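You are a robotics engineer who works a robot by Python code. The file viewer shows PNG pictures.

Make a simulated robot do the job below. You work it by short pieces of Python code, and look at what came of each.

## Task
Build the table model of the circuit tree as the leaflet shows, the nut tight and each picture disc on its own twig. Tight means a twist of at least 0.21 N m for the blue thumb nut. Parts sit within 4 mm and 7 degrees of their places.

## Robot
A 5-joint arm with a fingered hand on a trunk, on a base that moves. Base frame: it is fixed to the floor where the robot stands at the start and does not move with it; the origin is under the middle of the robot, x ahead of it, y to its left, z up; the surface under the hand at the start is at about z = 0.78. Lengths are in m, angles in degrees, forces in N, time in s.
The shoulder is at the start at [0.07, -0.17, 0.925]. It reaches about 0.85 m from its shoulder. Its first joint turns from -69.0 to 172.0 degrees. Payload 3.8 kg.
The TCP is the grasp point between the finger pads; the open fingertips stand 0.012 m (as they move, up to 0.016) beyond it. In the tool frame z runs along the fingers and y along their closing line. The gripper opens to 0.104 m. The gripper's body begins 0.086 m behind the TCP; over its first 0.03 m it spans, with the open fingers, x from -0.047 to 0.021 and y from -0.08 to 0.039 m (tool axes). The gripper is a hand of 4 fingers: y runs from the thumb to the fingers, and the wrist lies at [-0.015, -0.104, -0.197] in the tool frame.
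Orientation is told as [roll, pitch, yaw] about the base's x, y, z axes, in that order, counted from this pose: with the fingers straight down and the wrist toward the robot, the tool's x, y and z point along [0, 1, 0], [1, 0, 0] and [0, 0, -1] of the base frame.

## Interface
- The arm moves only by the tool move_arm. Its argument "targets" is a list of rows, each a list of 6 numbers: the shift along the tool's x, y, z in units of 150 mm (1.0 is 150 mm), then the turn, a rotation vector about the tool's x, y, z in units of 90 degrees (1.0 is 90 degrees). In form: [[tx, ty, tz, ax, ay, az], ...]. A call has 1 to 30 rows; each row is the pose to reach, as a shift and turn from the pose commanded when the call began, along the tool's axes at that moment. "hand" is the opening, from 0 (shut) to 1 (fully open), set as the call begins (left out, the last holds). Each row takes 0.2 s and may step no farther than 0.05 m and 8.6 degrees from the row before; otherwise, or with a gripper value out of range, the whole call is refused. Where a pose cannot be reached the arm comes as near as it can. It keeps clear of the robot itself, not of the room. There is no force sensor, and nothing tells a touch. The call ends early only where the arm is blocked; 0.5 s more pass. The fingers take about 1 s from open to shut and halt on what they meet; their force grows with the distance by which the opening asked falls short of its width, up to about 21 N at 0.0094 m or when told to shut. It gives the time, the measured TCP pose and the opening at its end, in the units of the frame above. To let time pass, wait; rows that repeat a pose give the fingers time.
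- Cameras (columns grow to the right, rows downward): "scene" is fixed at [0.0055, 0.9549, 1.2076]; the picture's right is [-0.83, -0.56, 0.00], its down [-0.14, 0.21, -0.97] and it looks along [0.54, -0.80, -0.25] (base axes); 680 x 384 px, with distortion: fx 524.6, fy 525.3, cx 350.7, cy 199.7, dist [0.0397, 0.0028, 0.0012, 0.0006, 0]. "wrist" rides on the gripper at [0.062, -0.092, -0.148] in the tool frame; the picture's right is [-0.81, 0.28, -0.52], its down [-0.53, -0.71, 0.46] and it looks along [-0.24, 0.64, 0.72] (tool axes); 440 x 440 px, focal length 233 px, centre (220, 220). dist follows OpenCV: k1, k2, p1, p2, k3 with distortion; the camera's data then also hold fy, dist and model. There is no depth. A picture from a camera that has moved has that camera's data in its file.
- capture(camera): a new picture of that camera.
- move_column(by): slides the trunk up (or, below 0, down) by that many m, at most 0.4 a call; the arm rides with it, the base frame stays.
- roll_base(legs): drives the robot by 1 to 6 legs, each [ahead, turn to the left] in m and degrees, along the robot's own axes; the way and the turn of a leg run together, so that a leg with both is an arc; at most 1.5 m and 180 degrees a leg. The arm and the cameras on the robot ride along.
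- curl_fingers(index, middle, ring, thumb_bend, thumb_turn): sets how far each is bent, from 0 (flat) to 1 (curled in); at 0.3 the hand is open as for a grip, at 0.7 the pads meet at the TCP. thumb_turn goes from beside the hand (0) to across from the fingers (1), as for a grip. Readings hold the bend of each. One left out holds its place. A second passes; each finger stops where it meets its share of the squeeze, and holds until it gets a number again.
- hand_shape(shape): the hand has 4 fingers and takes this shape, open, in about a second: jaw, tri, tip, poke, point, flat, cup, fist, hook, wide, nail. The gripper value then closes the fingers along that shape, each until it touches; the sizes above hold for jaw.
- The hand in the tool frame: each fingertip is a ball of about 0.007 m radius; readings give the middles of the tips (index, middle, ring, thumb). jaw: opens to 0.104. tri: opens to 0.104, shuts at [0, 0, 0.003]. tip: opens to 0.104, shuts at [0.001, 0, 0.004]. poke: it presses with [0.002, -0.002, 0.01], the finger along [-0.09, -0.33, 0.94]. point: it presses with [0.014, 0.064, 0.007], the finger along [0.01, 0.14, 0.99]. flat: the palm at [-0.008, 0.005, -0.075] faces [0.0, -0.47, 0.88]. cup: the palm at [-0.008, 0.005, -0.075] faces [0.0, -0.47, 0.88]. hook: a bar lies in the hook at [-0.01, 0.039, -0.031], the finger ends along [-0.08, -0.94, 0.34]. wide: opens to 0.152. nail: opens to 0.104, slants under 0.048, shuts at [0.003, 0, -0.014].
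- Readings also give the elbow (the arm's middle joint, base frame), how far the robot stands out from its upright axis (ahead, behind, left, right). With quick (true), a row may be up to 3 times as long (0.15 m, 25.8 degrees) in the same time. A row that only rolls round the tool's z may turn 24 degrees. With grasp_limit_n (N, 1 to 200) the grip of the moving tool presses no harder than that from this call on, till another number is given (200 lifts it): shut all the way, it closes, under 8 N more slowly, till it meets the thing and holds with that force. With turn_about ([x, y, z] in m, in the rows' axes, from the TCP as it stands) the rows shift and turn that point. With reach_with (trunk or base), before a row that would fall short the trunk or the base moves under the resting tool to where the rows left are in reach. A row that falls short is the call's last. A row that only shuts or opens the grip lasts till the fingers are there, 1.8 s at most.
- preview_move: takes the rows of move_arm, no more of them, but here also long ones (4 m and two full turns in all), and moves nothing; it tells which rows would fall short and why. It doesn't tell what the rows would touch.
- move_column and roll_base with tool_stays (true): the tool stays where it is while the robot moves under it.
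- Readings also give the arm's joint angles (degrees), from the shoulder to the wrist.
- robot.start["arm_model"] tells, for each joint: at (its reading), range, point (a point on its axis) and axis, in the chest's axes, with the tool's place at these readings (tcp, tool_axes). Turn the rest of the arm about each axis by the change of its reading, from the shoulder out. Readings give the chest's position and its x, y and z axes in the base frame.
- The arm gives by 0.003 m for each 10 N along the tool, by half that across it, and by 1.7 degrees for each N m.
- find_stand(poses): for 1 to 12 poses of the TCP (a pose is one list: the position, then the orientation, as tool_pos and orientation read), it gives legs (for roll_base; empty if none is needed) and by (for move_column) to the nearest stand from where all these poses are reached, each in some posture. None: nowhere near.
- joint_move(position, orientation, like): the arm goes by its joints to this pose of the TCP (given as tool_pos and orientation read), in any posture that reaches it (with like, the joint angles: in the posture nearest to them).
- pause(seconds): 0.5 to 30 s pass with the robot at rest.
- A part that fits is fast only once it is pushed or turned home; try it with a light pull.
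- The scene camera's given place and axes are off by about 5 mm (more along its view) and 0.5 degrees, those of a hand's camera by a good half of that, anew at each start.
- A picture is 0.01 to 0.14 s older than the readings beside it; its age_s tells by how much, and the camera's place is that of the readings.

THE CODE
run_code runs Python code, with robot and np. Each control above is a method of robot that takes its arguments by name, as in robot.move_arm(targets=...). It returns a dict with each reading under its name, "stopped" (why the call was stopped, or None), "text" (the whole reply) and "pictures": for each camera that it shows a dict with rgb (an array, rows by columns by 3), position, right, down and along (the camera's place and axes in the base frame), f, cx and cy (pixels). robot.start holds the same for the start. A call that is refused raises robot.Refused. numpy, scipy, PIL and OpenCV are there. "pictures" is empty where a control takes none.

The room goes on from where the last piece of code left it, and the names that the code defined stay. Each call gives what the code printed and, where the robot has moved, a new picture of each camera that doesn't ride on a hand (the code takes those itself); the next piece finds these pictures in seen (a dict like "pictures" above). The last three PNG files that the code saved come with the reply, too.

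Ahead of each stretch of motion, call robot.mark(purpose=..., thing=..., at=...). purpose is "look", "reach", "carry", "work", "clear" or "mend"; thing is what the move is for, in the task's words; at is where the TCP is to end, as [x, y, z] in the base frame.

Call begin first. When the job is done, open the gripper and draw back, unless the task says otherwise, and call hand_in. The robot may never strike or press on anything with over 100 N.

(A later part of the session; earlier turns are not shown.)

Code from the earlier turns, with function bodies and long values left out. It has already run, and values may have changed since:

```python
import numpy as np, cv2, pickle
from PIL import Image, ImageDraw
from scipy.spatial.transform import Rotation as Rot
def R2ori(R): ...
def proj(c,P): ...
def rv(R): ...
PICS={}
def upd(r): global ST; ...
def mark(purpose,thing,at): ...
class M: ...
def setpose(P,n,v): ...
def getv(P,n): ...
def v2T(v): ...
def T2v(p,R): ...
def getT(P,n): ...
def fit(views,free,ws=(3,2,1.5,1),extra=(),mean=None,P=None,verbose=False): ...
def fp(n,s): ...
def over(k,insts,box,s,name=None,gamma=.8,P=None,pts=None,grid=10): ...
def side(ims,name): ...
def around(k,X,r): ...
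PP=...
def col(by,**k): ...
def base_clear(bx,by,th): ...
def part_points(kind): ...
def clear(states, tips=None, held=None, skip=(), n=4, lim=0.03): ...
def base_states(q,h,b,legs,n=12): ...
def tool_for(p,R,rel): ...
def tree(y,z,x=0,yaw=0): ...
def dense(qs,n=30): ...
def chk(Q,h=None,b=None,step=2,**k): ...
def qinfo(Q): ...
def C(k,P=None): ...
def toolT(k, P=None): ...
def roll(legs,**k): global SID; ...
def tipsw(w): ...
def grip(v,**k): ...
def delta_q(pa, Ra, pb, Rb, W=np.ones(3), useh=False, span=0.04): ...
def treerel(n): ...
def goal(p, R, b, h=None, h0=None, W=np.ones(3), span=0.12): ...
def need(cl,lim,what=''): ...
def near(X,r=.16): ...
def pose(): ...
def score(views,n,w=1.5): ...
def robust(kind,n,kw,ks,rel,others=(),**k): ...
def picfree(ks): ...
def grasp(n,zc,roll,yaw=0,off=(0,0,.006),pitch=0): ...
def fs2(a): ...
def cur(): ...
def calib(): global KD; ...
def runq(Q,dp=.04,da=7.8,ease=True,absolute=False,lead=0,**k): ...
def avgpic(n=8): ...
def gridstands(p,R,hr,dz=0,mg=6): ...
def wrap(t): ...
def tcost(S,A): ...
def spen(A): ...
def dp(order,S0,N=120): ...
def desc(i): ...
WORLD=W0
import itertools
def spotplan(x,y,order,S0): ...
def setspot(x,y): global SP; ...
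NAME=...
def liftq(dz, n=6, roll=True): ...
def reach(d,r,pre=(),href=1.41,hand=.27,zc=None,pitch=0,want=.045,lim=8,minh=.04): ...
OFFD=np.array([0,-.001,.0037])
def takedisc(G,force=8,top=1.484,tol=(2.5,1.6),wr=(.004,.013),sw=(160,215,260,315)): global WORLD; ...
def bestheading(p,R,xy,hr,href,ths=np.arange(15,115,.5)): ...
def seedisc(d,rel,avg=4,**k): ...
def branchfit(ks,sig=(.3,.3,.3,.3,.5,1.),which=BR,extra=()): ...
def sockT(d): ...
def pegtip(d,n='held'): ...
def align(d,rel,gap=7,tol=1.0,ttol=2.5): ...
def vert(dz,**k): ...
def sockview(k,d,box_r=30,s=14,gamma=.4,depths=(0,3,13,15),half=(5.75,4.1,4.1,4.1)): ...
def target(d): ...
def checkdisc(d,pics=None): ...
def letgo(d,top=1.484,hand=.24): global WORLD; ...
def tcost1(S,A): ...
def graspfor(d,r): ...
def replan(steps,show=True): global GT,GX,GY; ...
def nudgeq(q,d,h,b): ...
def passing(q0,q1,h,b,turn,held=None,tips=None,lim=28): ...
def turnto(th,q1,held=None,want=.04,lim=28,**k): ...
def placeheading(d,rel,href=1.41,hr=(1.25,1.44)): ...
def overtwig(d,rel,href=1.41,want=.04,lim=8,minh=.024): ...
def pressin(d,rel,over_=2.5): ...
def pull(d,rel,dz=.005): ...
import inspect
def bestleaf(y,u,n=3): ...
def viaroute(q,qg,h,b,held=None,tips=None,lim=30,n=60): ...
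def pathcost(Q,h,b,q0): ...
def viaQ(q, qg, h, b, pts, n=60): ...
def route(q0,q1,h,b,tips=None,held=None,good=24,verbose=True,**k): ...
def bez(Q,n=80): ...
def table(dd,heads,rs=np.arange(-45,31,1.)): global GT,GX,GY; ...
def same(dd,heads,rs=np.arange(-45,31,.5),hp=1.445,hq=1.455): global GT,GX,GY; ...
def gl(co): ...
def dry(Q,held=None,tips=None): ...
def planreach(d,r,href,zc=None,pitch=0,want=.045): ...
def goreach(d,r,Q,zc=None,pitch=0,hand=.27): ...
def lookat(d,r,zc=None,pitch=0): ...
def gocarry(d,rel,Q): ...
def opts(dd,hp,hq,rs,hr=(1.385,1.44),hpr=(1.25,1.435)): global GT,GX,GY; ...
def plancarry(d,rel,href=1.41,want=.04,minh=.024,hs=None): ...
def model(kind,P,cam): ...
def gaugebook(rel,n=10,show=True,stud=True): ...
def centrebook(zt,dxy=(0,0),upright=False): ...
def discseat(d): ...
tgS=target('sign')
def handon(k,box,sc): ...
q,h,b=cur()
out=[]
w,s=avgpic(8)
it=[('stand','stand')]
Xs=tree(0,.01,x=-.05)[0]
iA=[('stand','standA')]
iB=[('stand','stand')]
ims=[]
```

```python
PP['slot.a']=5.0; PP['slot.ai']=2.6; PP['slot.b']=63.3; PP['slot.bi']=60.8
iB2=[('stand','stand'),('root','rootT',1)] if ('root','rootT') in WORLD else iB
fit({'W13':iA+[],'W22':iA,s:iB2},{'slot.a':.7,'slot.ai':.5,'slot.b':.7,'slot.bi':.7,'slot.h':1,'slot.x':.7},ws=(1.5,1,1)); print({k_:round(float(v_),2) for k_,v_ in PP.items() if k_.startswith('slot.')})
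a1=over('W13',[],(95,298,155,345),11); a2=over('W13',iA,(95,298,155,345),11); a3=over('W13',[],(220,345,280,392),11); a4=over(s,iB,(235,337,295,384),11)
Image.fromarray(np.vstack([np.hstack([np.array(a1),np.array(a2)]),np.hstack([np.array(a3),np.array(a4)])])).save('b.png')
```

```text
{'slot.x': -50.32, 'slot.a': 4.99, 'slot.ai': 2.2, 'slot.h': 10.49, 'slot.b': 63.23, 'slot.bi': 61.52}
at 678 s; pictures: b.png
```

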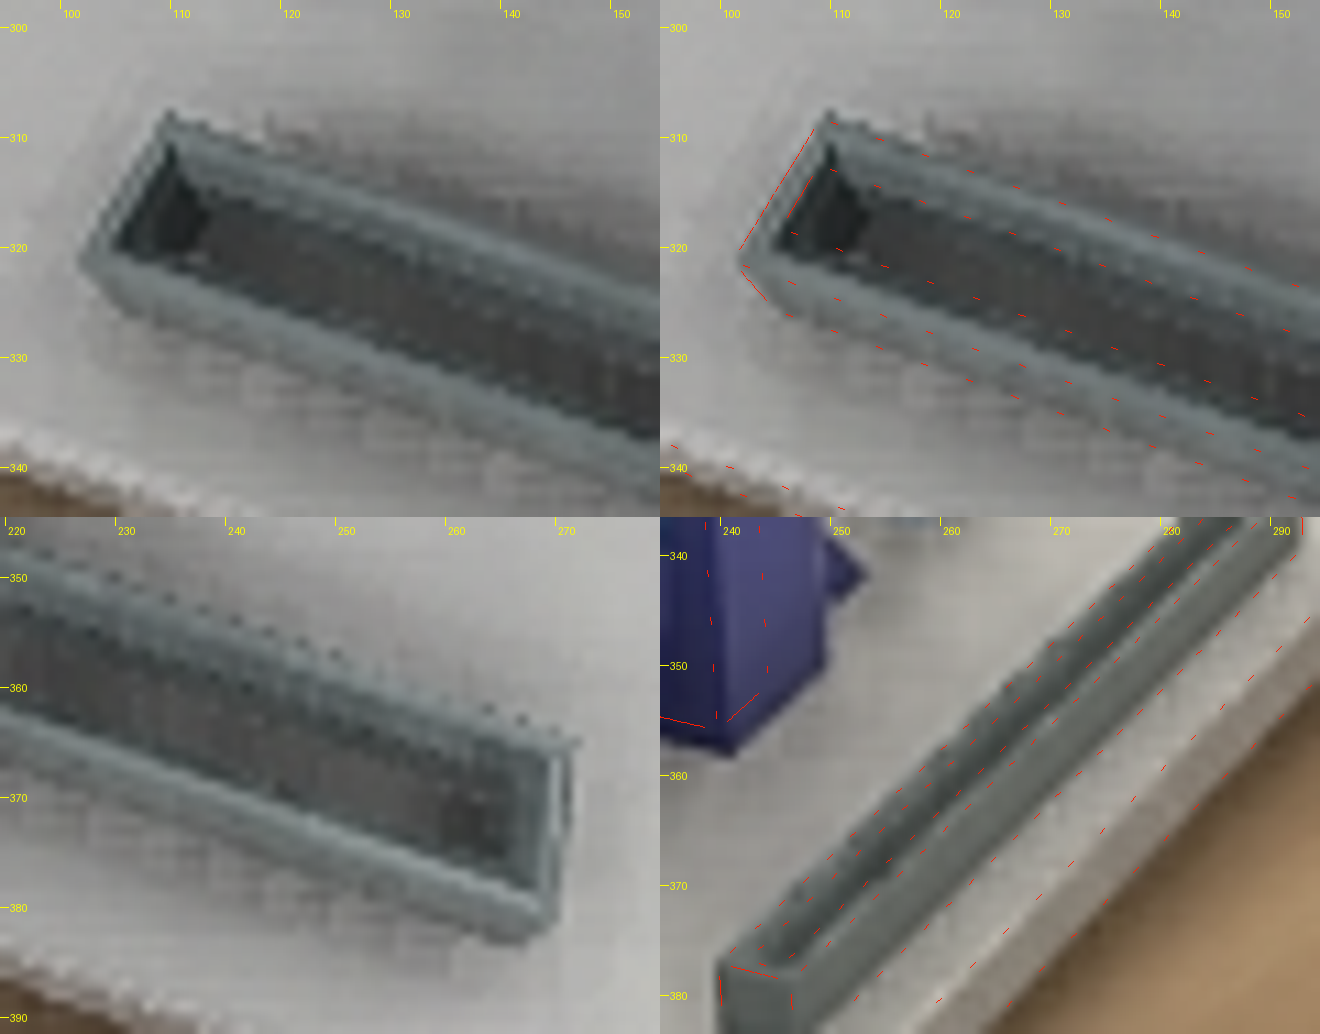

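```python
PP['slot.ai']=3.7; PP['slot.bi']=61.8
OFFS=np.array([0,-.0018,.0037]); ZS=(0,.035,.0245); RS=-18; PS=-2
def target(d):
    if d=='sign': return tree(0,.0015,x=PP['slot.x']/1000)
    if d=='book': return tree(*discseat(d))
    c,R=sockT(d); return c+R[:,2]*(PP['d_'+d+'.r']/1000+.003),R
tgS=target('sign'); q,h,b=cur()
pg,Rg,rel=grasp('sign0',ZS,RS,off=OFFS,pitch=PS); pp_,Rp_=tool_for(*tgS,rel)
GT=np.arange(34,54,1.); GX=np.full(len(GT),b[0]); GY=np.full(len(GT),b[1]); A_=gridstands(pg,Rg,(1.2,1.435))
for a_ in A_: print('pick',fs2(a_),clear([(a_[7:],a_[6],a_[3:6])],tips=tipsw(.026),lim=.06,skip=['sign0'],n=2))
GT=np.arange(70,96,2.); GX=np.full(len(GT),b[0]); GY=np.full(len(GT),b[1]); B_=gridstands(pp_,Rp_,(1.15,1.45))
for a_ in B_: print('place',fs2(a_),[c_[:2] for c_ in clear([(a_[7:],a_[6]+.012,a_[3:6])],tips=tipsw(.004),lim=.05,n=7)][:6])
```

```text
pick (-0.18 0.26 37) h1.32 q[-51, 71, 71, -19, 90] [('index-tray', 18.1, '0/0'), ('thumb-tray', 20.7, '0/0')]
pick (-0.18 0.26 38) h1.33 q[-48, 68, 68, -18, 87] [('index-tray', 18.5, '0/0'), ('thumb-tray', 21.0, '0/0')]
pick (-0.18 0.26 39) h1.34 q[-47, 66, 66, -16, 86] [('index-tray', 18.3, '0/0'), ('thumb-tray', 20.8, '0/0')]
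pick (-0.18 0.26 40) h1.35 q[-46, 64, 63, -15, 84] [('index-tray', 17.8, '0/0'), ('thumb-tray', 20.5, '0/0')]
pick (-0.18 0.26 41) h1.36 q[-43, 61, 60, -13, 81] [('index-tray', 18.1, '0/0'), ('thumb-tray', 20.7, '0/0')]
pick (-0.18 0.26 42) h1.37 q[-40, 59, 56, -12, 79] [('index-tray', 17.9, '0/0'), ('thumb-tray', 20.5, '0/0')]
pick (-0.18 0.26 43) h1.38 q[-38, 56, 52, -10, 76] [('index-tray', 17.8, '0/0'), ('thumb-tray', 20.5, '0/0')]
pick (-0.18 0.26 44) h1.40 q[-35, 54, 47, -7, 74] [('index-tray', 17.8, '0/0'), ('thumb-tray', 20.5, '0/0')]
pick (-0.18 0.26 45) h1.41 q[-32, 52, 42, -4, 72] [('index-tray', 17.7, '0/0'), ('thumb-tray', 20.4, '0/0')]
pick (-0.18 0.26 46) h1.41 q[-31, 51, 38, -2, 71] [('index-tray', 17.3, '0/0'), ('thumb-tray', 20.1, '0/0')]
pick (-0.18 0.26 47) h1.41 q[-30, 50, 36, -1, 71] [('index-tray', 16.8, '0/0'), ('thumb-tray', 19.7, '0/0')]
place (-0.18 0.26 70) h1.22 q[10, 42, 92, -93, 49] [('middle-purpleT', 4.3), ('index-purpleT', 5.6), ('palm-blueT', 6.4), ('ring-sTT', 7.7), ('ring-purpleT', 8.0), ('palm-sAT', 8.4)]
place (-0.18 0.26 72) h1.26 q[6, 42, 88, -87, 53] [('middle-purpleT', 4.3), ('index-purpleT', 5.6), ('palm-blueT', 6.4), ('ring-sTT', 7.7), ('ring-purpleT', 8.0), ('palm-sAT', 8.4)]
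place (-0.18 0.26 74) h1.29 q[4, 42, 84, -83, 56] [('middle-purpleT', 4.4), ('index-purpleT', 5.7), ('palm-blueT', 6.5), ('ring-sTT', 7.8), ('ring-purpleT', 8.1), ('palm-sAT', 8.5)]
place (-0.18 0.26 76) h1.31 q[1, 42, 80, -78, 59] [('middle-purpleT', 4.4), ('index-purpleT', 5.7), ('palm-blueT', 6.5), ('ring-sTT', 7.8), ('ring-purpleT', 8.1), ('palm-sAT', 8.5)]
place (-0.18 0.26 78) h1.34 q[-1, 42, 76, -75, 62] [('middle-purpleT', 4.3), ('index-purpleT', 5.6), ('palm-blueT', 6.4), ('ring-sTT', 7.7), ('ring-purpleT', 8.0), ('palm-sAT', 8.4)]
place (-0.18 0.26 80) h1.36 q[-2, 42, 72, -71, 64] [('middle-purpleT', 4.4), ('index-purpleT', 5.7), ('palm-blueT', 6.5), ('ring-sTT', 7.8), ('ring-purpleT', 8.1), ('palm-sAT', 8.5)]
place (-0.18 0.26 82) h1.38 q[-3, 42, 68, -67, 67] [('middle-purpleT', 4.3), ('index-purpleT', 5.6), ('palm-blueT', 6.4), ('ring-sTT', 7.7), ('ring-purpleT', 8.0), ('palm-sAT', 8.4)]
place (-0.18 0.26 84) h1.39 q[-4, 42, 64, -64, 69] [('middle-purpleT', 4.4), ('index-purpleT', 5.7), ('palm-blueT', 6.5), ('ring-sTT', 7.8), ('ring-purpleT', 8.1), ('palm-sAT', 8.5)]
place (-0.18 0.26 86) h1.41 q[-5, 42, 60, -60, 71] [('middle-purpleT', 4.3), ('index-purpleT', 5.6), ('palm-blueT', 6.4), ('ring-sTT', 7.7), ('ring-purpleT', 8.0), ('palm-sAT', 8.5)]
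place (-0.18 0.26 88) h1.42 q[-5, 42, 55, -57, 72] [('middle-purpleT', 4.3), ('index-purpleT', 5.6), ('palm-blueT', 6.4), ('ring-sTT', 7.7), ('ring-purpleT', 8.0), ('palm-sAT', 8.5)]
place (-0.18 0.26 90) h1.44 q[-6, 42, 51, -54, 74] [('middle-purpleT', 4.3), ('index-purpleT', 5.6), ('palm-blueT', 6.4), ('ring-sTT', 7.7), ('ring-purpleT', 8.0), ('palm-sAT', 8.5)]
place (-0.18 0.26 92) h1.45 q[-6, 41, 46, -50, 75] [('middle-purpleT', 4.3), ('index-purpleT', 5.6), ('palm-blueT', 6.4), ('ring-sTT', 7.7), ('ring-purpleT', 8.0), ('palm-sAT', 8.5)]
at 678 s; pictures: none, as the robot has not moved
```

```python
turn_=43-b[2]; S_=base_states(q,h,b,[(0,turn_)],n=10); need(clear(S_,lim=.06),15,'turn')
d='sign'; mark('reach',NAME['sign'],pg); roll([(0,turn_)])
calib(); q,h,b=cur(); qg,hs,m,er=goal(pg,Rg,b,h0=1.38); print('goal',qg.round(1),round(hs,3),round(m),round(er,2))
Q=route(q,qg,h,b,want=.045,tips=tipsw(.024),ramp=(.2,.25)); dry(Q,tips=tipsw(.024))
print(clear([(qg,x_,b) for x_ in np.linspace(h,hs,8)],tips=tipsw(.024),lim=.09,skip=['sign0'],n=8))
```

```text
turn [('thumb-bookT', 30.0, '0/9'), ('index-bookT', 31.1, '0/9'), ('thumb-cloudT', 31.3, '5/9'), ('middle-bookT', 32.8, '0/9')]
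roll t 679.4 p [0.5472, 0.3634, 1.1658] o [-5.9, 1.5, 2.0] w 0.0246 q [ 36.1  26.6  81.4 -91.   28.2] h 1.484 base [-0.1842, 0.2589, 43.3] stop None
goal [-38.7  56.8  52.6  -9.9  77.4] 1.38 27 0.01
[('wrist-shelf', 44.1, '0/60'), ('arm-shelf', 51.2, '0/60'), ('thumb-phoneT', 52.0, '8/60'), ('index-phoneT', 52.1, '8/60')] margin [27.0, 50.0, 51.0, 25.0, 95.0] jump 1.5
   [ 35.  27.  81. -90.  29.] [0.552 0.355 1.159]
   [ 26.  33.  80. -82.  34.] [0.561 0.29  1.109]
   [ 17.  37.  79. -74.  40.] [0.562 0.224 1.064]
   [  8.  42.  76. -65.  46.] [0.555 0.158 1.023]
   [ -1.  45.  73. -55.  51.] [0.541 0.092 0.987]
   [-10.  49.  69. -46.  57.] [0.521 0.026 0.959]
   [-19.  52.  65. -35.  63.] [ 0.494 -0.039  0.937]
   [-27.  54.  60. -25.  69.] [ 0.462 -0.103  0.924]
   [-35.  56.  55. -14.  75.] [ 0.423 -0.165  0.919]
   [-39.  57.  53. -10.  77.] [ 0.404 -0.191  0.919]
[('index-tray', 18.0, '7/7'), ('thumb-tray', 20.8, '7/7'), ('index-table', 21.9, '7/7'), ('middle-tray', 24.1, '7/7'), ('thumb-table', 24.7, '7/7'), ('thumb-rim', 27.7, '7/7'), ('middle-table', 28.0, '7/7'), ('ring-tray', 56.5, '7/7')]
at 679 s; pictures: scene
```

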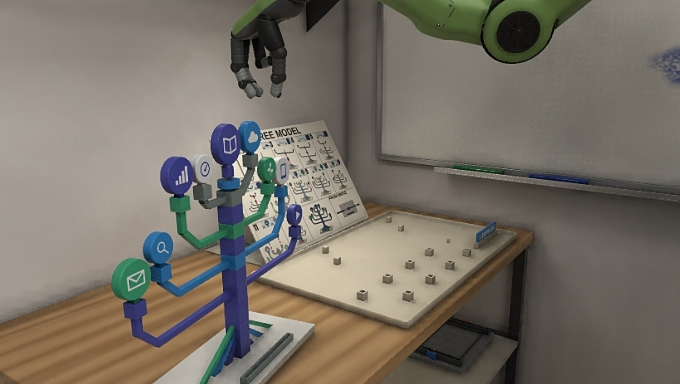

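```python
_model3=model
def model(kind,P,cam):
    if kind=='h_sign':
        m=M(); m.tube((0,0),P['hs.a']/1000,P['hs.ai']/1000,-.0015,P['hs.h']/1000,floor=0.,ay=P['hs.b']/1000,by=P['hs.bi']/1000); return m
    return _model3(kind,P,cam)
PP.update({'hs.a':5.,'hs.ai':3.7,'hs.h':9.,'hs.b':63.2,'hs.bi':61.8}); setpose(PP,'hS',getv(PP,'sign0'))
out=[]
for k_ in PICS:
    if not k_.startswith('W') or int(k_[1:])<150: continue
    c=C(k_); X_=np.array([[.3995,y_,.81] for y_ in(-.17,-.228,-.285)]); z_=(X_-c['position'])@c['along']
    if z_.min()<.03: continue
    uv=proj(c,X_); ok=[(0<u_<439 and 0<v_<439 and not c['mask'][int(v_),int(u_)]) for u_,v_ in uv]
    if ok[0] and ok[1]: out.append((round(float(np.linalg.norm(X_[1]-c['position'])),3),k_,sum(ok)))
out.sort(); print(out[:8]); w,s=avgpic(8); it=[('sign','sign0'),('h_sign','hS')]; kk=[t_[1] for t_ in out[:5]]
fit({**{k_:it for k_ in kk},s:it},{**fp('sign0',[3,3,2,.2,1,2]),**fp('hS',[3,3,.01,.01,.01,2]),'hs.h':2,'sign.h':2,'sign.l':1,'sign.t':.3},ws=(4,2.5,1.5,1))
print(getv(PP,'sign0'),getv(PP,'hS'),[round(float(PP[k_]),2) for k_ in('hs.h','sign.h','sign.l','sign.t')])
Xs=getT(PP,'sign0')[0]+[0,0,.015]; side([over(kk[0],it,around(kk[0],Xs,80),5),over(s,it,around(s,Xs,22),16)],'a.png')
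```

```text
[(0.213, 'W211', 3), (0.285, 'W174', np.int64(2)), (0.329, 'W167', 3), (0.339, 'W173', 3), (0.34, 'W175', 3), (0.34, 'W176', 3), (0.351, 'W210', 3), (0.352, 'W209', 3)]
[ 400.1402 -227.261   788.066     0.0103   -1.9023   -1.2172] [ 399.3684 -226.3588  786.4998   -0.0003    0.0001   -1.0179] [13.13, 31.94, 119.95, 4.17]
at 679 s; pictures: a.png
```

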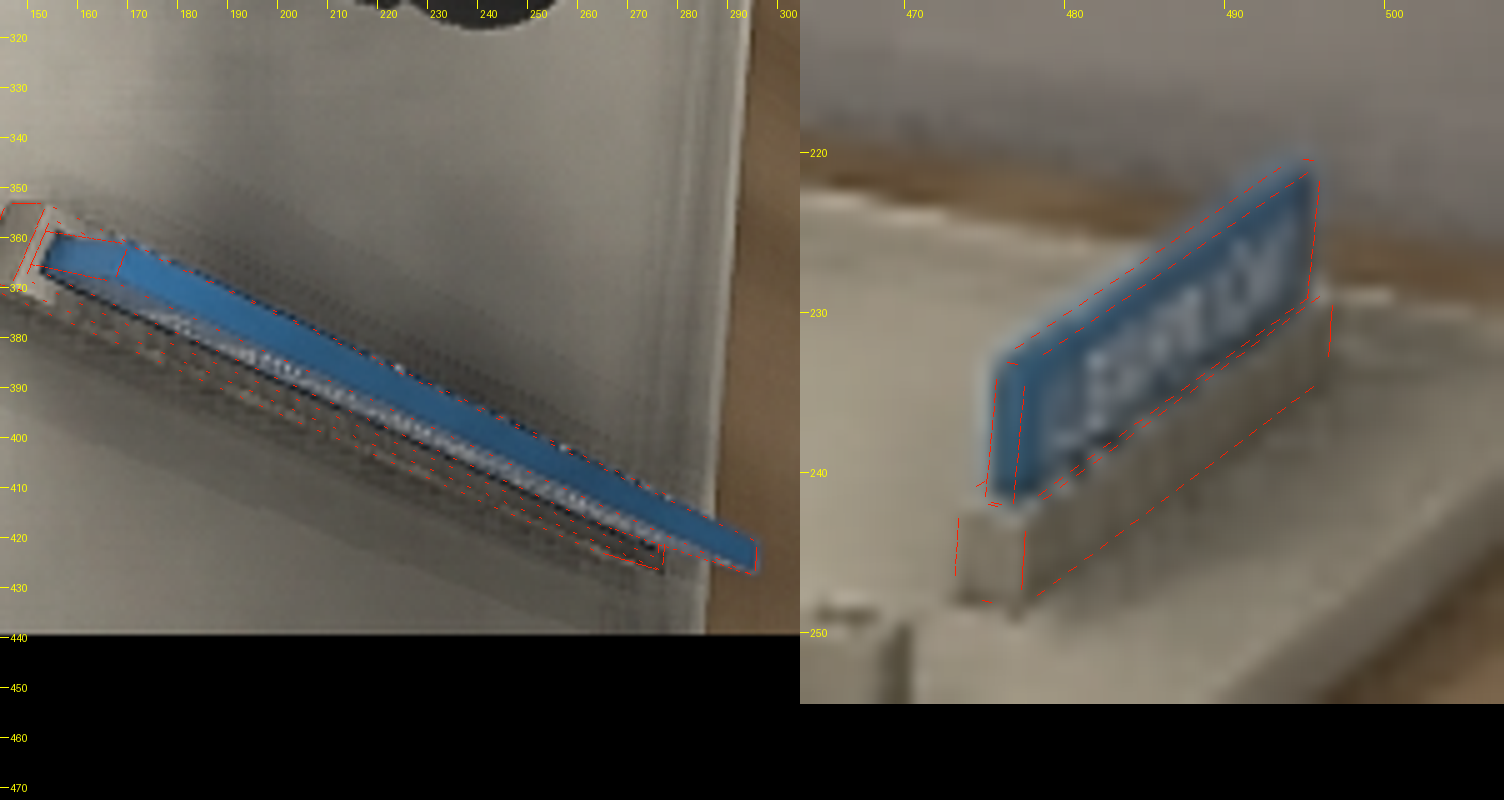

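```python
setpose(PP,'sign0',np.array([399.4,-227.2,786.0,0,0,-1.2])); PP['sign.h']=34.; ZS=(0,.035,.0265)
pg,Rg,rel=grasp('sign0',ZS,RS,off=OFFS,pitch=PS)
qg,hs,m,er=goal(pg,Rg,b,h0=1.38); Q=route(q,qg,h,b,want=.045,tips=tipsw(.024),ramp=(.2,.25)); need(chk(Q,tips=tipsw(.024),lim=.06,step=1),15,qinfo(Q))
mark('reach',NAME['sign'],pg); runq(Q,absolute=True,hand=.21)
def seesign0():
    w,s=avgpic(4); it=[('sign','sign0'),('h_sign','hS')]; vv=[i_ for i_ in near(pose()[0],.3) if i_[1]!='sign0']; pf=picfree([w]); fit({w:it+vv},pf,ws=(3,2,1),mean={a_:0 for a_ in pf})
    pg,Rg,rel=grasp('sign0',ZS,RS,off=OFFS,pitch=PS); pt,Rt=toolT(w); print('to go',((pg-pt)*1000).round(1),np.degrees(rv(Rg@Rt.T)).round(1),'width',ST['width'],'pic',np.round([PP[a_] for a_ in pf],2))
    side([over(w,it,around(w,getT(PP,'sign0')[0]+[0,.02,.02],60),6),over(s,it,around(s,pg+[0,0,.01],30),12)],'a.png'); return pg,Rg,pt,Rt
pg,Rg,pt,Rt=seesign0()
```

```text
margin [27.0, 50.0, 51.0, 25.0, 95.0] jump 1.5 [('wrist-shelf', 44.1, '0/60'), ('arm-shelf', 51.2, '0/60'), ('thumb-phoneT', 52.1, '8/60'), ('index-phoneT', 52.1, '8/60')]
arm t 683.4 p [0.403, -0.1924, 0.917] o [-18.0, -2.2, -1.1] w 0.0225 q [-38.   56.4  51.8  -9.4  76.7] h 1.4842 base [-0.1842, 0.2589, 43.3] stop None
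to go [  -0.1    2.3 -101. ] [-0.   0.1 -0.1] width 0.0225 pic [ 0.23 -1.04 -0.19  0.08 -0.01 -0.03]
at 683 s; pictures: scene, a.png
```

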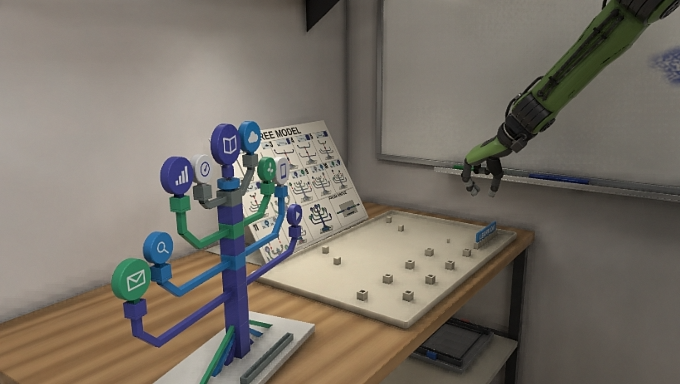

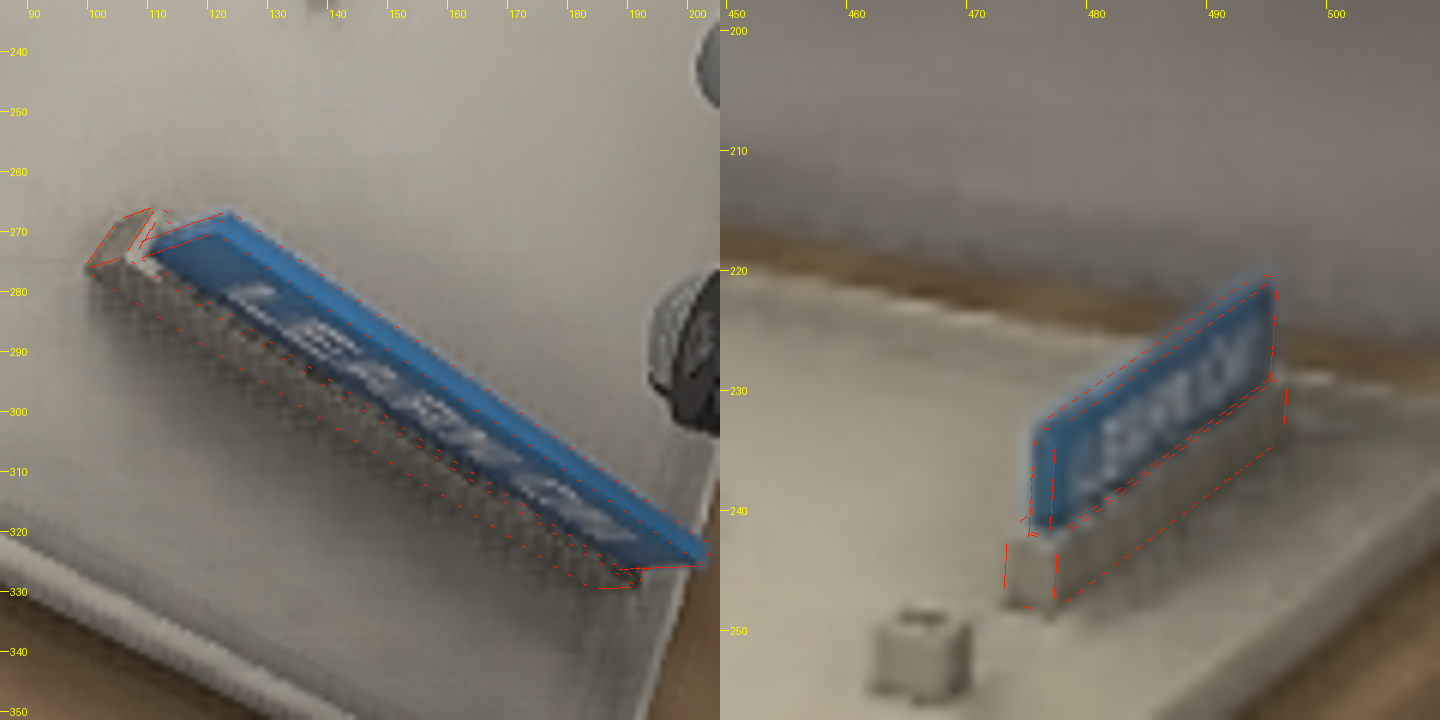

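```python
col((pg-pt)[2]); pg,Rg,pt,Rt=seesign0()
```

```text
col t 685.1 p [0.4025, -0.1937, 0.8163] o [-18.2, -2.2, -1.2] w 0.0225 q [-38.1  56.4  51.8  -9.6  76.7] h 1.3828 base [-0.1842, 0.2589, 43.3] stop None
to go [ 0.5  1.4 -1.3] [0.2 0.1 0.1] width 0.0225 pic [ 0.62  0.3  -1.2  -0.07 -0.   -0.03]
at 685 s; pictures: scene, a.png
```

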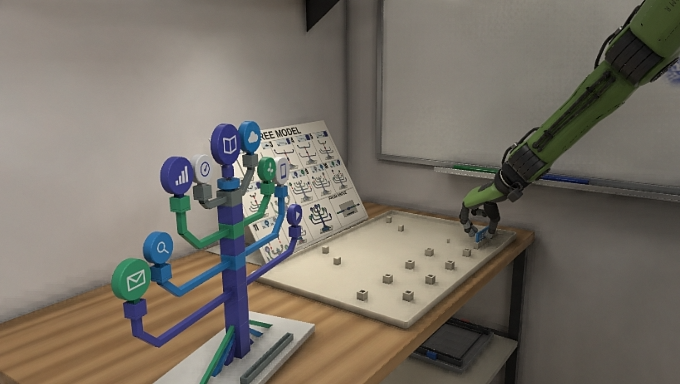

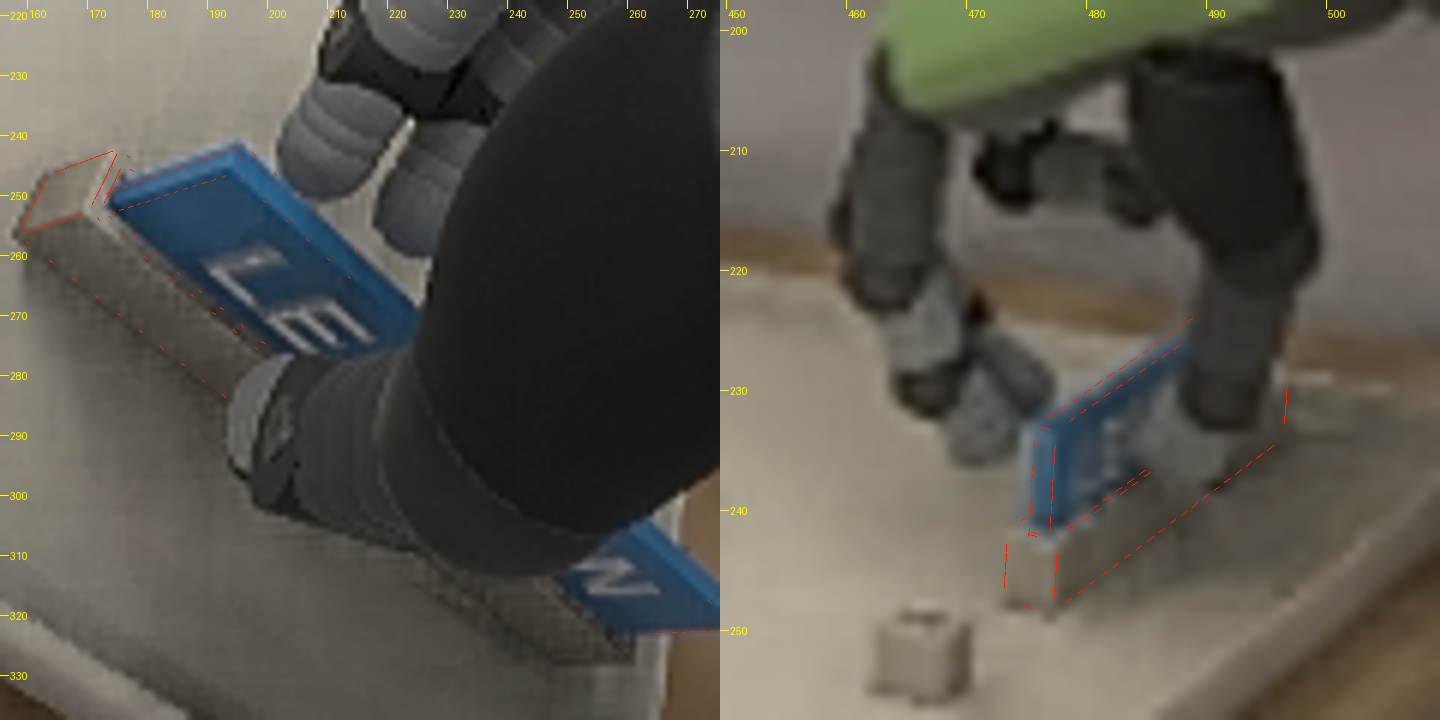

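```python
ps_,Rs_=getT(PP,'sign0'); relS=(Rt.T@(ps_-pt),Rt.T@Rs_)
grip(0,grasp_limit_n=13)
assert ST['width']<.006
WORLD=[i_ for i_ in WORLD if i_[1]!='sign0']
mark('carry',NAME['sign'],tool_for(*tgS,relS)[0]); col(.05); print(ST['width'],ST['fingertips'])
w,s=avgpic(6); vv=near(pose()[0],.3)+[('h_sign','hS')]; pf=picfree([w]); fit({w:vv},pf,ws=(3,2,1),mean={a_:0 for a_ in pf})
relS=robust('sign','held',w,s,relS,vv,tries=6,sig=(2,2,2,3,3,3),spread=(1,1,1,2,2,2),good=.6)
it=[('sign','held')]+vv; Xs=getT(PP,'held')[0]+[0,0,.015]
side([over(w,it,around(w,Xs,70),5),over(s,it,around(s,Xs,26),13)],'a.png')
```

```text
arm t 686.6 p [0.401, -0.1934, 0.817] o [-18.0, -2.1, -1.1] w 0.0 q [-38.   56.3  51.7  -9.5  76.6] h 1.3828 base [-0.1842, 0.2589, 43.3] stop None
   tips [[0.0082, 0.0074, 0.004], [-0.0093, 0.0073, 0.0037], [0.0004, -0.0077, 0.0031]]
col t 687.8 p [0.4019, -0.1933, 0.8637] o [-18.0, -2.1, -1.1] w 0.0 q [-38.1  56.4  51.9  -9.6  76.7] h 1.433 base [-0.1842, 0.2589, 43.3] stop None
0.0 [[0.0082, 0.0074, 0.004], [-0.0093, 0.0073, 0.0037], [-0.0258, -0.0047, -0.0651], [0.0004, -0.0077, 0.0031]]
held [ 400.4 -229.5  832.8    1.2    3.2   -2. ] score 0.61 tries 1 sd [0.3, 0.5, 0.5, 0.3, 0.5, 0.2] change in hand [-1.4 -0.3  1.1] [ 1.1  3.1 -1.1]
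at 688 s; pictures: scene, a.png
```

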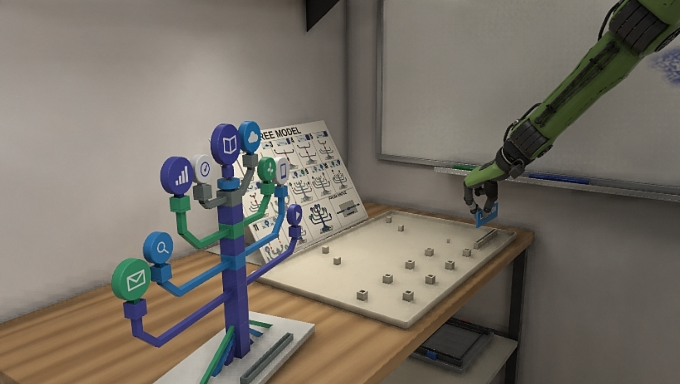

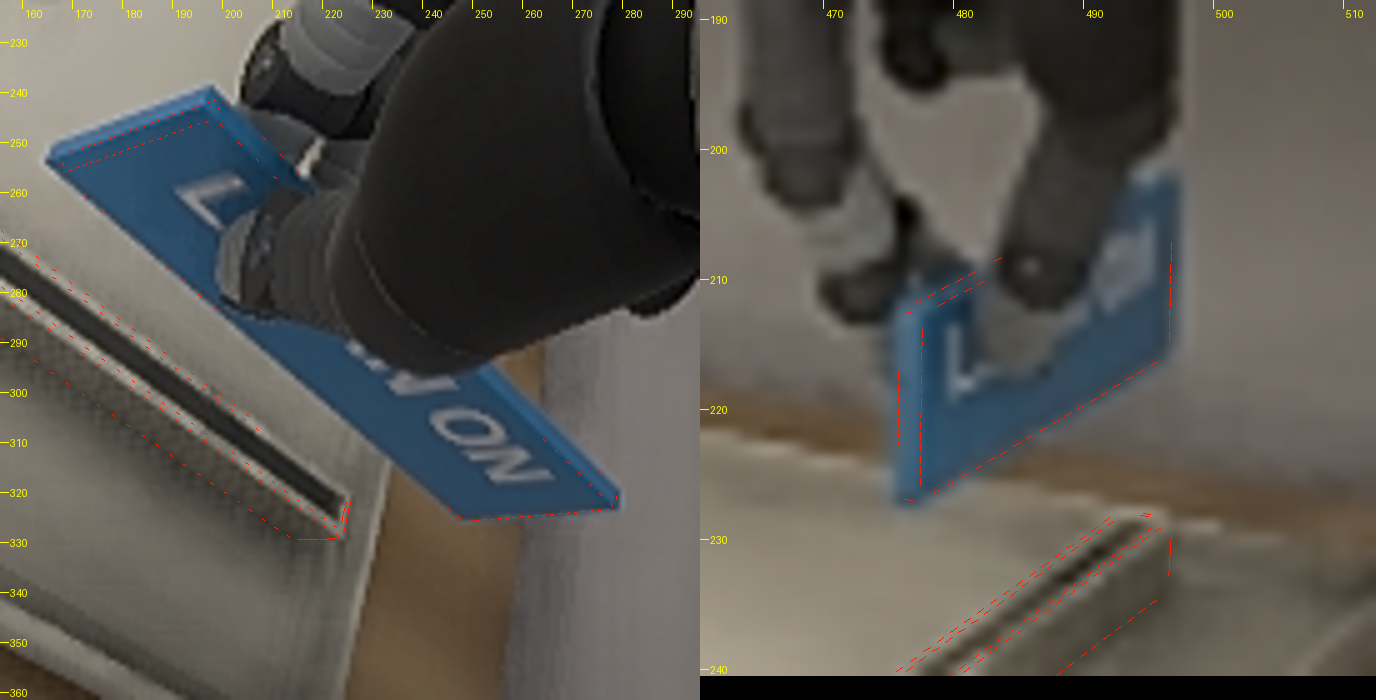

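```python
it=[('sign','held')]+[o+(1,) for o in vv]; v0=getv(PP,'held').copy(); best=[]
for hh,dy,pit in itertools.product((35,36.5),(0,2),(0,2.5)):
    PP['sign.h']=hh; PP['sign.l']=120.; PP['sign.t']=4.; v_=v0.copy(); v_[1]+=dy; v_[4]=pit; setpose(PP,'held',v_)
    fit({w:it,s:it},{**fp('held',[2,2,2,2,3,2]),'sign.h':1.5,'sign.l':.7},ws=(3,2,1.5,1,1))
    sc=score({w:it,s:it}) if False else 0
    print(hh,dy,pit,getv(PP,'held').round(1),round(PP['sign.h'],2),round(PP['sign.l'],2)); best.append((getv(PP,'held').copy(),PP['sign.h'],PP['sign.l']))
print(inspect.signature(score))
side([over(w,it,(158,232,218,292),11),over(w,it,(232,280,292,340),11)],'a.png')
```

```text
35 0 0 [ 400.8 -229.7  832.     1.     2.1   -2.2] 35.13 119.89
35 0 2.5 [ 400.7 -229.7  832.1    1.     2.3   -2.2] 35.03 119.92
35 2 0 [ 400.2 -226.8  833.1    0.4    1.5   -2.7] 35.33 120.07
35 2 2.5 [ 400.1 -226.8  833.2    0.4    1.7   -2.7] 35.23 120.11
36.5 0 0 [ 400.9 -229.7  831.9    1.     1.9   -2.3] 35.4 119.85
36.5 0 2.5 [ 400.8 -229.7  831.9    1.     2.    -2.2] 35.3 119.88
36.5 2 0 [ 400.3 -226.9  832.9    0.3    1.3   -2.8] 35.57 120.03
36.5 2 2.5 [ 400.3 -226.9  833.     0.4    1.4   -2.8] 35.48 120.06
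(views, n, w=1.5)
at 688 s; pictures: a.png
```

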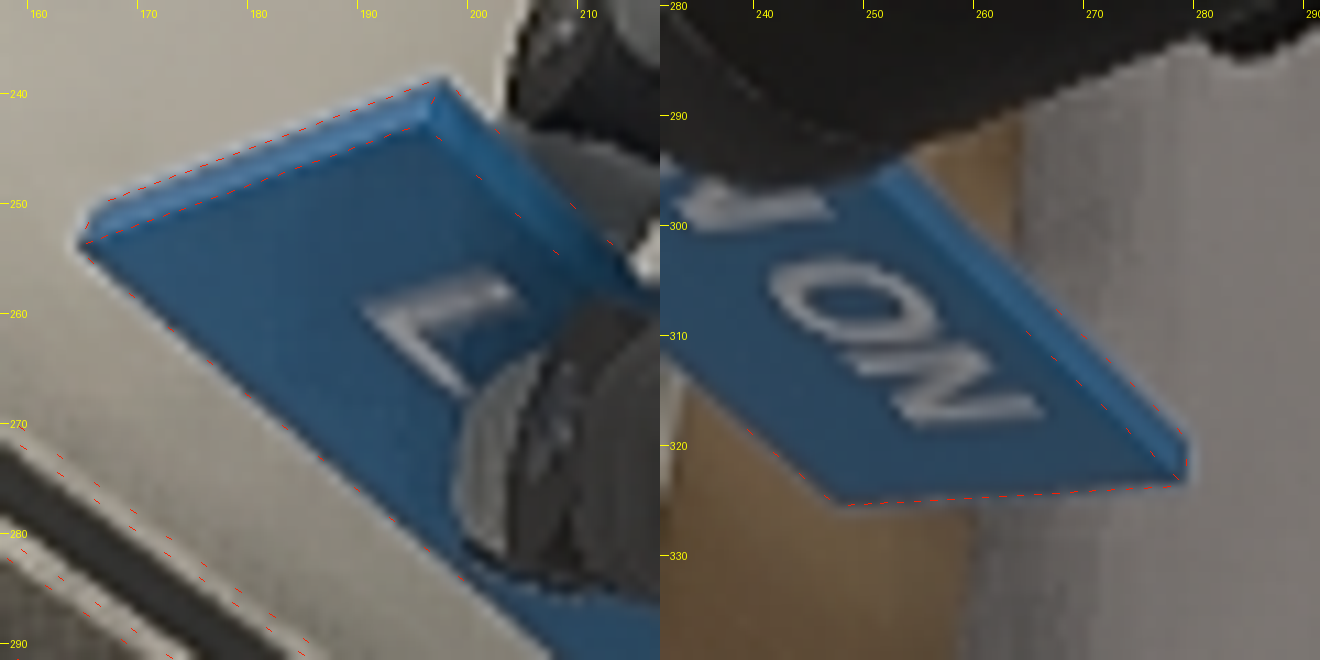

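```python
pt,Rt=toolT(w); ph,Rh=getT(PP,'held'); relS=(Rt.T@(ph-pt),Rt.T@Rh); heldS=('sign',)+relS
try: part_points.cache_clear()
except Exception as e: print(e)
calib(); q,h,b=cur(); pp_,Rp_=tool_for(*tgS,relS); print(R2ori(Rp_).round(1),relS[0]*1000)
GT=np.arange(76,96,1.); GX=np.full(len(GT),b[0]); GY=np.full(len(GT),b[1]); B_=gridstands(pp_,Rp_,(1.3,1.45))
for a_ in B_[::2]: print('place',fs2(a_),[c_[:2] for c_ in clear([(a_[7:],a_[6]+.012,a_[3:6])],tips=ST['fingertips'],lim=.05,n=3)])
aS=B_[np.abs(B_[:,6]-1.398).argmin()]; bS=aS[3:6]; At=tree(0,0)[1]
qh,_,m,er=goal(pp_-At[:,0]*.026,Rp_,bS,h=aS[6]); print(fs2(aS),qh.round(1),m,er)
Q=route(q,qh,h,b,held=heldS,want=.03,keepR=.5,ramp=(.2,.2)); dry(Q,held=heldS)
for dth in (0,2): print(clear(base_states(qh,h,b,[(0,bS[2]-b[2]+dth)],n=40),held=heldS,lim=.06,n=6))
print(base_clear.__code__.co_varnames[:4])
```

```text
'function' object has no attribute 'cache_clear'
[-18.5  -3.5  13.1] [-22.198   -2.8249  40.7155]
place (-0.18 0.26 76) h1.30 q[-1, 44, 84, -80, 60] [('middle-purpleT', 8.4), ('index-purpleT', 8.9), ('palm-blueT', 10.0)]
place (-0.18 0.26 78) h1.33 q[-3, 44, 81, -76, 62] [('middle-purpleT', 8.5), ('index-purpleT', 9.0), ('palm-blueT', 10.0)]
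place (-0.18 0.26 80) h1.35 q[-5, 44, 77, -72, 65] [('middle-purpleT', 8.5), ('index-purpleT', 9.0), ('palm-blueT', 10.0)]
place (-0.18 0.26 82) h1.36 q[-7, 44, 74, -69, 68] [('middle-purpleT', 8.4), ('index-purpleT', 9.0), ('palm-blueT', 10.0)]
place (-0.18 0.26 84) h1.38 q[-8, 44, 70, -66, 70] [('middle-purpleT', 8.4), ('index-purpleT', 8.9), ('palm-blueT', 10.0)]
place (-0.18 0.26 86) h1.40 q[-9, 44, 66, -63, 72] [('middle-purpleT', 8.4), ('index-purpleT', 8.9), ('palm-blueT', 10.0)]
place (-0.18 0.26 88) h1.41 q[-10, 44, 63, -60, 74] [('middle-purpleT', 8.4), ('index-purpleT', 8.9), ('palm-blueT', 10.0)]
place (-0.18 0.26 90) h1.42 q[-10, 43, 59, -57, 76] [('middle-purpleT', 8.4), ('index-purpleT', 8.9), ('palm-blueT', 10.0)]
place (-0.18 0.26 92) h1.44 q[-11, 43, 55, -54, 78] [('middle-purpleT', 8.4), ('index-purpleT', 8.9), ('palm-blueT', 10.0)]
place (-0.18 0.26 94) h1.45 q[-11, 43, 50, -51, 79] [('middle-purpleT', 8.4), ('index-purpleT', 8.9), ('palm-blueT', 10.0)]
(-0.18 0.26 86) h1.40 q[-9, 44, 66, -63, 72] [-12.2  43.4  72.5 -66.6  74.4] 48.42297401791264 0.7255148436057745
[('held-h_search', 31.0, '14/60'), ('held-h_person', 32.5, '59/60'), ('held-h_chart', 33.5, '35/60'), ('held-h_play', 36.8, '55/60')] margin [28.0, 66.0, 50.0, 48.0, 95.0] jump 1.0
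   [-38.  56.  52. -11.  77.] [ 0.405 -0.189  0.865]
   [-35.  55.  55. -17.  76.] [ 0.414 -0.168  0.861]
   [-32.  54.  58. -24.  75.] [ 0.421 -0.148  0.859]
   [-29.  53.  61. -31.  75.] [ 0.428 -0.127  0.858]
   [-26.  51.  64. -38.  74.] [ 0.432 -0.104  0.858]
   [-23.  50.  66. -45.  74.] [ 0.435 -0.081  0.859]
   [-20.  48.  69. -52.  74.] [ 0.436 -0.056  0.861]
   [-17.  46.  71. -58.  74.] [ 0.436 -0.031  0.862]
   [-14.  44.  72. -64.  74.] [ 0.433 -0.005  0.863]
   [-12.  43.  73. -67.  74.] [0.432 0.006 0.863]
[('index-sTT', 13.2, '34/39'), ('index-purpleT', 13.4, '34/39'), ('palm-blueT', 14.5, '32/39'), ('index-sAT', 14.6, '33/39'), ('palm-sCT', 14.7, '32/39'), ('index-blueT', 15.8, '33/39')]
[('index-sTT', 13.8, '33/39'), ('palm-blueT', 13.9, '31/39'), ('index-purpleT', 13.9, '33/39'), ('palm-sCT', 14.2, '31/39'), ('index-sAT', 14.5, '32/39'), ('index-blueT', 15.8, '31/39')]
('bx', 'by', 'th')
at 688 s; pictures: none, as the robot has not moved
```

```python
qh,_,m,er=goal(pp_-At[:,0]*.04,Rp_,bS,h=aS[6])
Q=route(q,qh,h,b,held=heldS,want=.03,keepR=.5,ramp=(.2,.2)); need(chk(Q,held=heldS,lim=.06,step=1),15,qinfo(Q))
need(clear(base_states(qh,h,b,[(0,bS[2]-b[2]+1)],n=40),held=heldS,lim=.06,n=4),18,'sweep')
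mark('carry',NAME['sign'],pp_); runq(Q,absolute=True)
q,h,b=cur(); need(clear(base_states(q,h,b,[(0,bS[2]-b[2]+1)],n=40),held=heldS,lim=.06,n=3),16,'sweep'); roll([(0,bS[2]-b[2])])
def signends(n='held'):
    p,R=getT(PP,n); c,A=target('sign'); return np.array([A.T@(p+R[:,1]*y_-c)*1000 for y_ in(.06,-.06)])
def seesign(rel,n=8,tries=2,zoom_=True):
    w,s=avgpic(n); X=pose()[0]; vv=near(X,.25); pf=picfree([w]); pt,Rt=toolT(w); setpose(PP,'held',T2v(pt+Rt@rel[0],Rt@rel[1]))
    fit({w:vv+[('sign','held',1)]},pf,ws=(3,2,1),mean={a:0 for a in pf})
    r2=robust('sign','held',w,s,rel,vv,tries=tries,sig=(1,1,1,1,1.5,1),spread=(1,1,1,1,1,1),good=.5); e=signends()
    print('   ends from the seat: left',e[0].round(1),'right',e[1].round(1),'tilt',treerel('held')[3:].round(1),'pic',np.round([PP[a] for a in pf],2))
    it=[('sign','held')]+vv; Xc=(getT(PP,'held')[0]+target('sign')[0])/2+[0,0,.012]
    side([over(w,it,around(w,Xc,72),5),over(s,it,around(s,Xc+[0,0,.01],45),8)],'a.png'); return r2,(w,s)
relS,(w,s)=seesign(relS)
```

```text
margin [28.0, 66.0, 50.0, 47.0, 95.0] jump 1.0 [('held-h_search', 31.5, '13/60'), ('held-h_person', 31.9, '52/60'), ('held-rim', 39.2, '59/60'), ('held-h_chart', 40.8, '33/60')]
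sweep [('index-sTT', 26.7, '33/39'), ('index-purpleT', 26.9, '33/39'), ('palm-blueT', 27.5, '32/39'), ('palm-sCT', 27.7, '32/39')]
arm t 689.7 p [0.4197, 0.0141, 0.8659] o [-18.1, -2.5, -29.9] w 0.0 q [-13.6  43.2  76.2 -69.1  75.4] h 1.433 base [-0.1842, 0.2589, 43.3] stop None
sweep [('index-purpleT', 25.9, '33/39'), ('palm-blueT', 26.0, '31/39'), ('palm-sCT', 26.0, '31/39')]
roll t 692.2 p [0.4248, 0.4871, 0.8655] o [-18.0, -2.5, 13.1] w 0.0 q [-13.9  43.2  76.3 -68.9  75.4] h 1.433 base [-0.1809, 0.2597, 85.9] stop None
held [430.4 456.  833.2   1.3  -1.3  10.3] score 0.70 tries 1 sd [0.3, 0.3, 0.4, 0.2, 0.4, 0.1] change in hand [ 0.8 -0.2 -0.2] [ 0.8 -2.4 -0.9]
   ends from the seat: left [-40.6  64.   39.2] right [-42.7 -55.9  36.5] tilt [ 1.3 -1.3 -1. ] pic [ 1.23 -0.   -1.47 -0.06 -0.05  0.06]
at 692 s; pictures: scene, a.png
```

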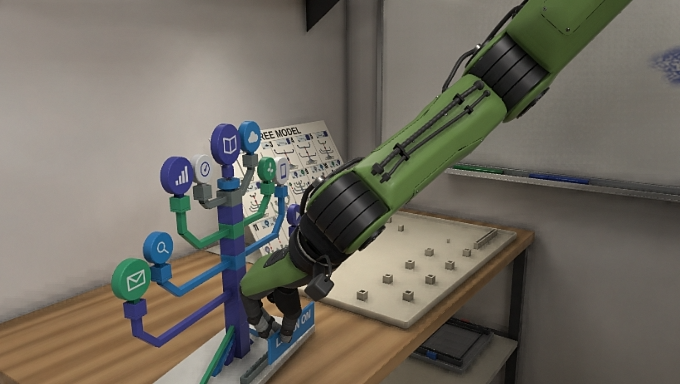

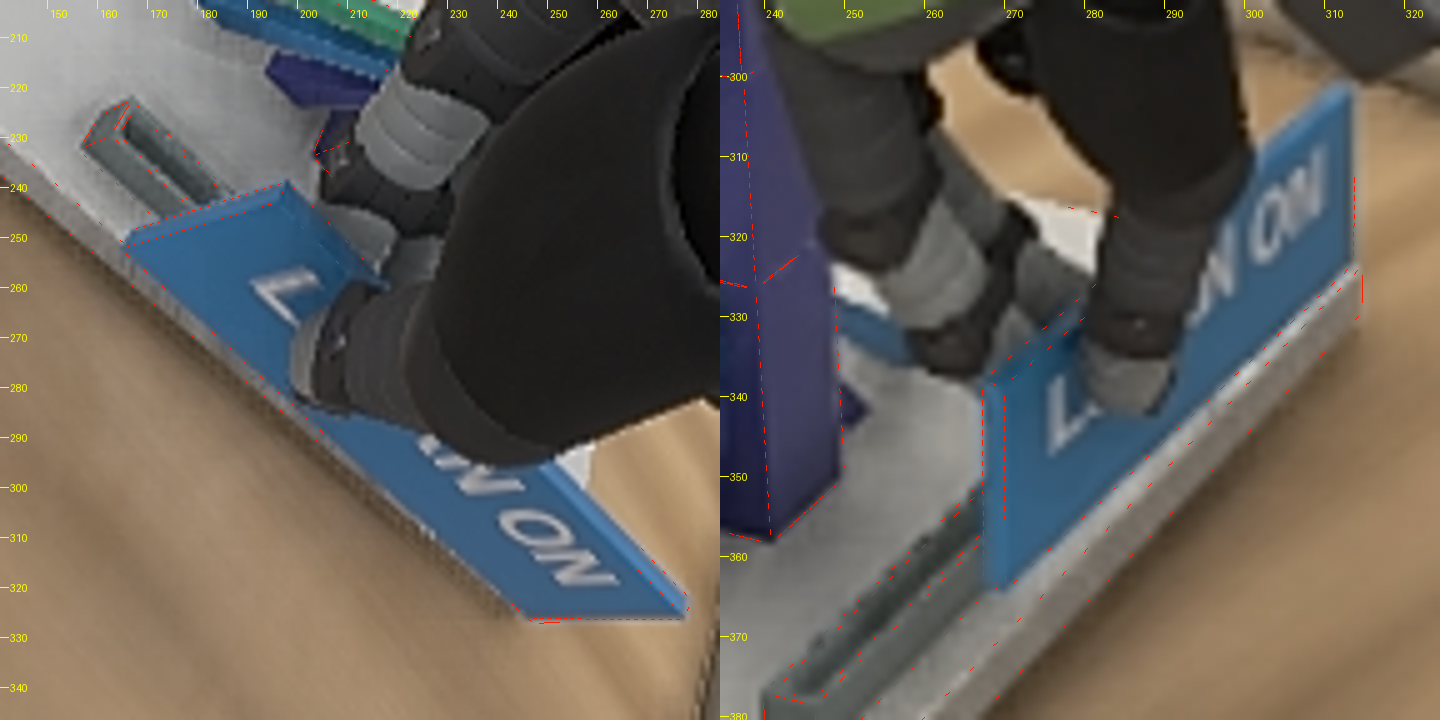

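```python
def refit(w,s,n=8,seed=0):
    vv=near(pose()[0],.25); it=[('sign','held')]+[o+(1,) for o in vv]; v0=getv(PP,'held').copy(); rg=np.random.default_rng(seed); out=[]
    for i in range(n):
        setpose(PP,'held',v0+(rg.normal(size=6)*[.6,.8,.6,.5,1.5,.5] if i else 0)); fit({w:it,s:it},fp('held',[2,2,2,2,3,2]),ws=(2.5,1.5,1,1)); out.append((score({w:it,s:it},'held'),getv(PP,'held').copy()))
    out.sort(key=lambda t:-t[0]); 
    for o in out[:4]: print('  %.3f'%o[0],o[1].round(1))
    setpose(PP,'held',out[0][1]); pt,Rt=toolT(w); ph,Rh=getT(PP,'held'); e=signends(); print('   ends from the seat: left',e[0].round(1),'right',e[1].round(1),'tilt',treerel('held')[3:].round(1))
    it=[('sign','held')]+vv; side([over(w,it,(152,222,218,292),10),over(w,it,(226,275,292,345),10)],'b.png'); return Rt.T@(ph-pt),Rt.T@Rh
relS=refit(w,s); heldS=('sign',)+relS
def signq(z,dx=0,lean=-1.,W=(1,.3,1)):
    c,A=target('sign'); pa,Ra=getT(PP,'held'); Rb=A@Rot.from_rotvec([0,np.radians(lean),0]).as_matrix()
    q1,h,m,er=delta_q(pa,Ra,c+A@[dx/1000,0,z/1000],Rb,W=np.array(W,float)); return q1,er
calib(); z_=signends()[:,2].mean(); q,h,b=cur(); q1,er=signq(z_); print(q1.round(1),np.round(er,2))
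Q=dense([q,q1],12); print(chk(Q,held=heldS,lim=.04,step=1)); print(clear([(q1,x_,b) for x_ in np.linspace(h,h-z_/1000,8)],lim=.03))
```

```text
0.700 [430.3 456.1 833.3   1.4  -1.4  10.4]
  0.699 [430.3 456.2 833.3   1.4  -1.4  10.4]
  0.699 [430.3 456.1 833.3   1.4  -1.4  10.3]
  0.699 [430.3 456.1 833.3   1.4  -1.4  10.3]
   ends from the seat: left [-40.7  64.2  39.4] right [-42.7 -55.8  36.5] tilt [ 1.4 -1.4 -1. ]
[ -8.3  44.   66.  -63.2  70. ] [-0.08 -1.1  -0.01]
[('index-purpleT', 3.9, '12/13'), ('middle-purpleT', 4.9, '12/13'), ('middle-blueT', 8.7, '12/13'), ('palm-blueT', 8.9, '12/13')]
[('index-purpleT', 3.9, '0/7'), ('middle-purpleT', 4.9, '0/7'), ('palm-blueT', 7.5, '4/7'), ('middle-blueT', 8.7, '0/7')]
at 692 s; pictures: b.png
```

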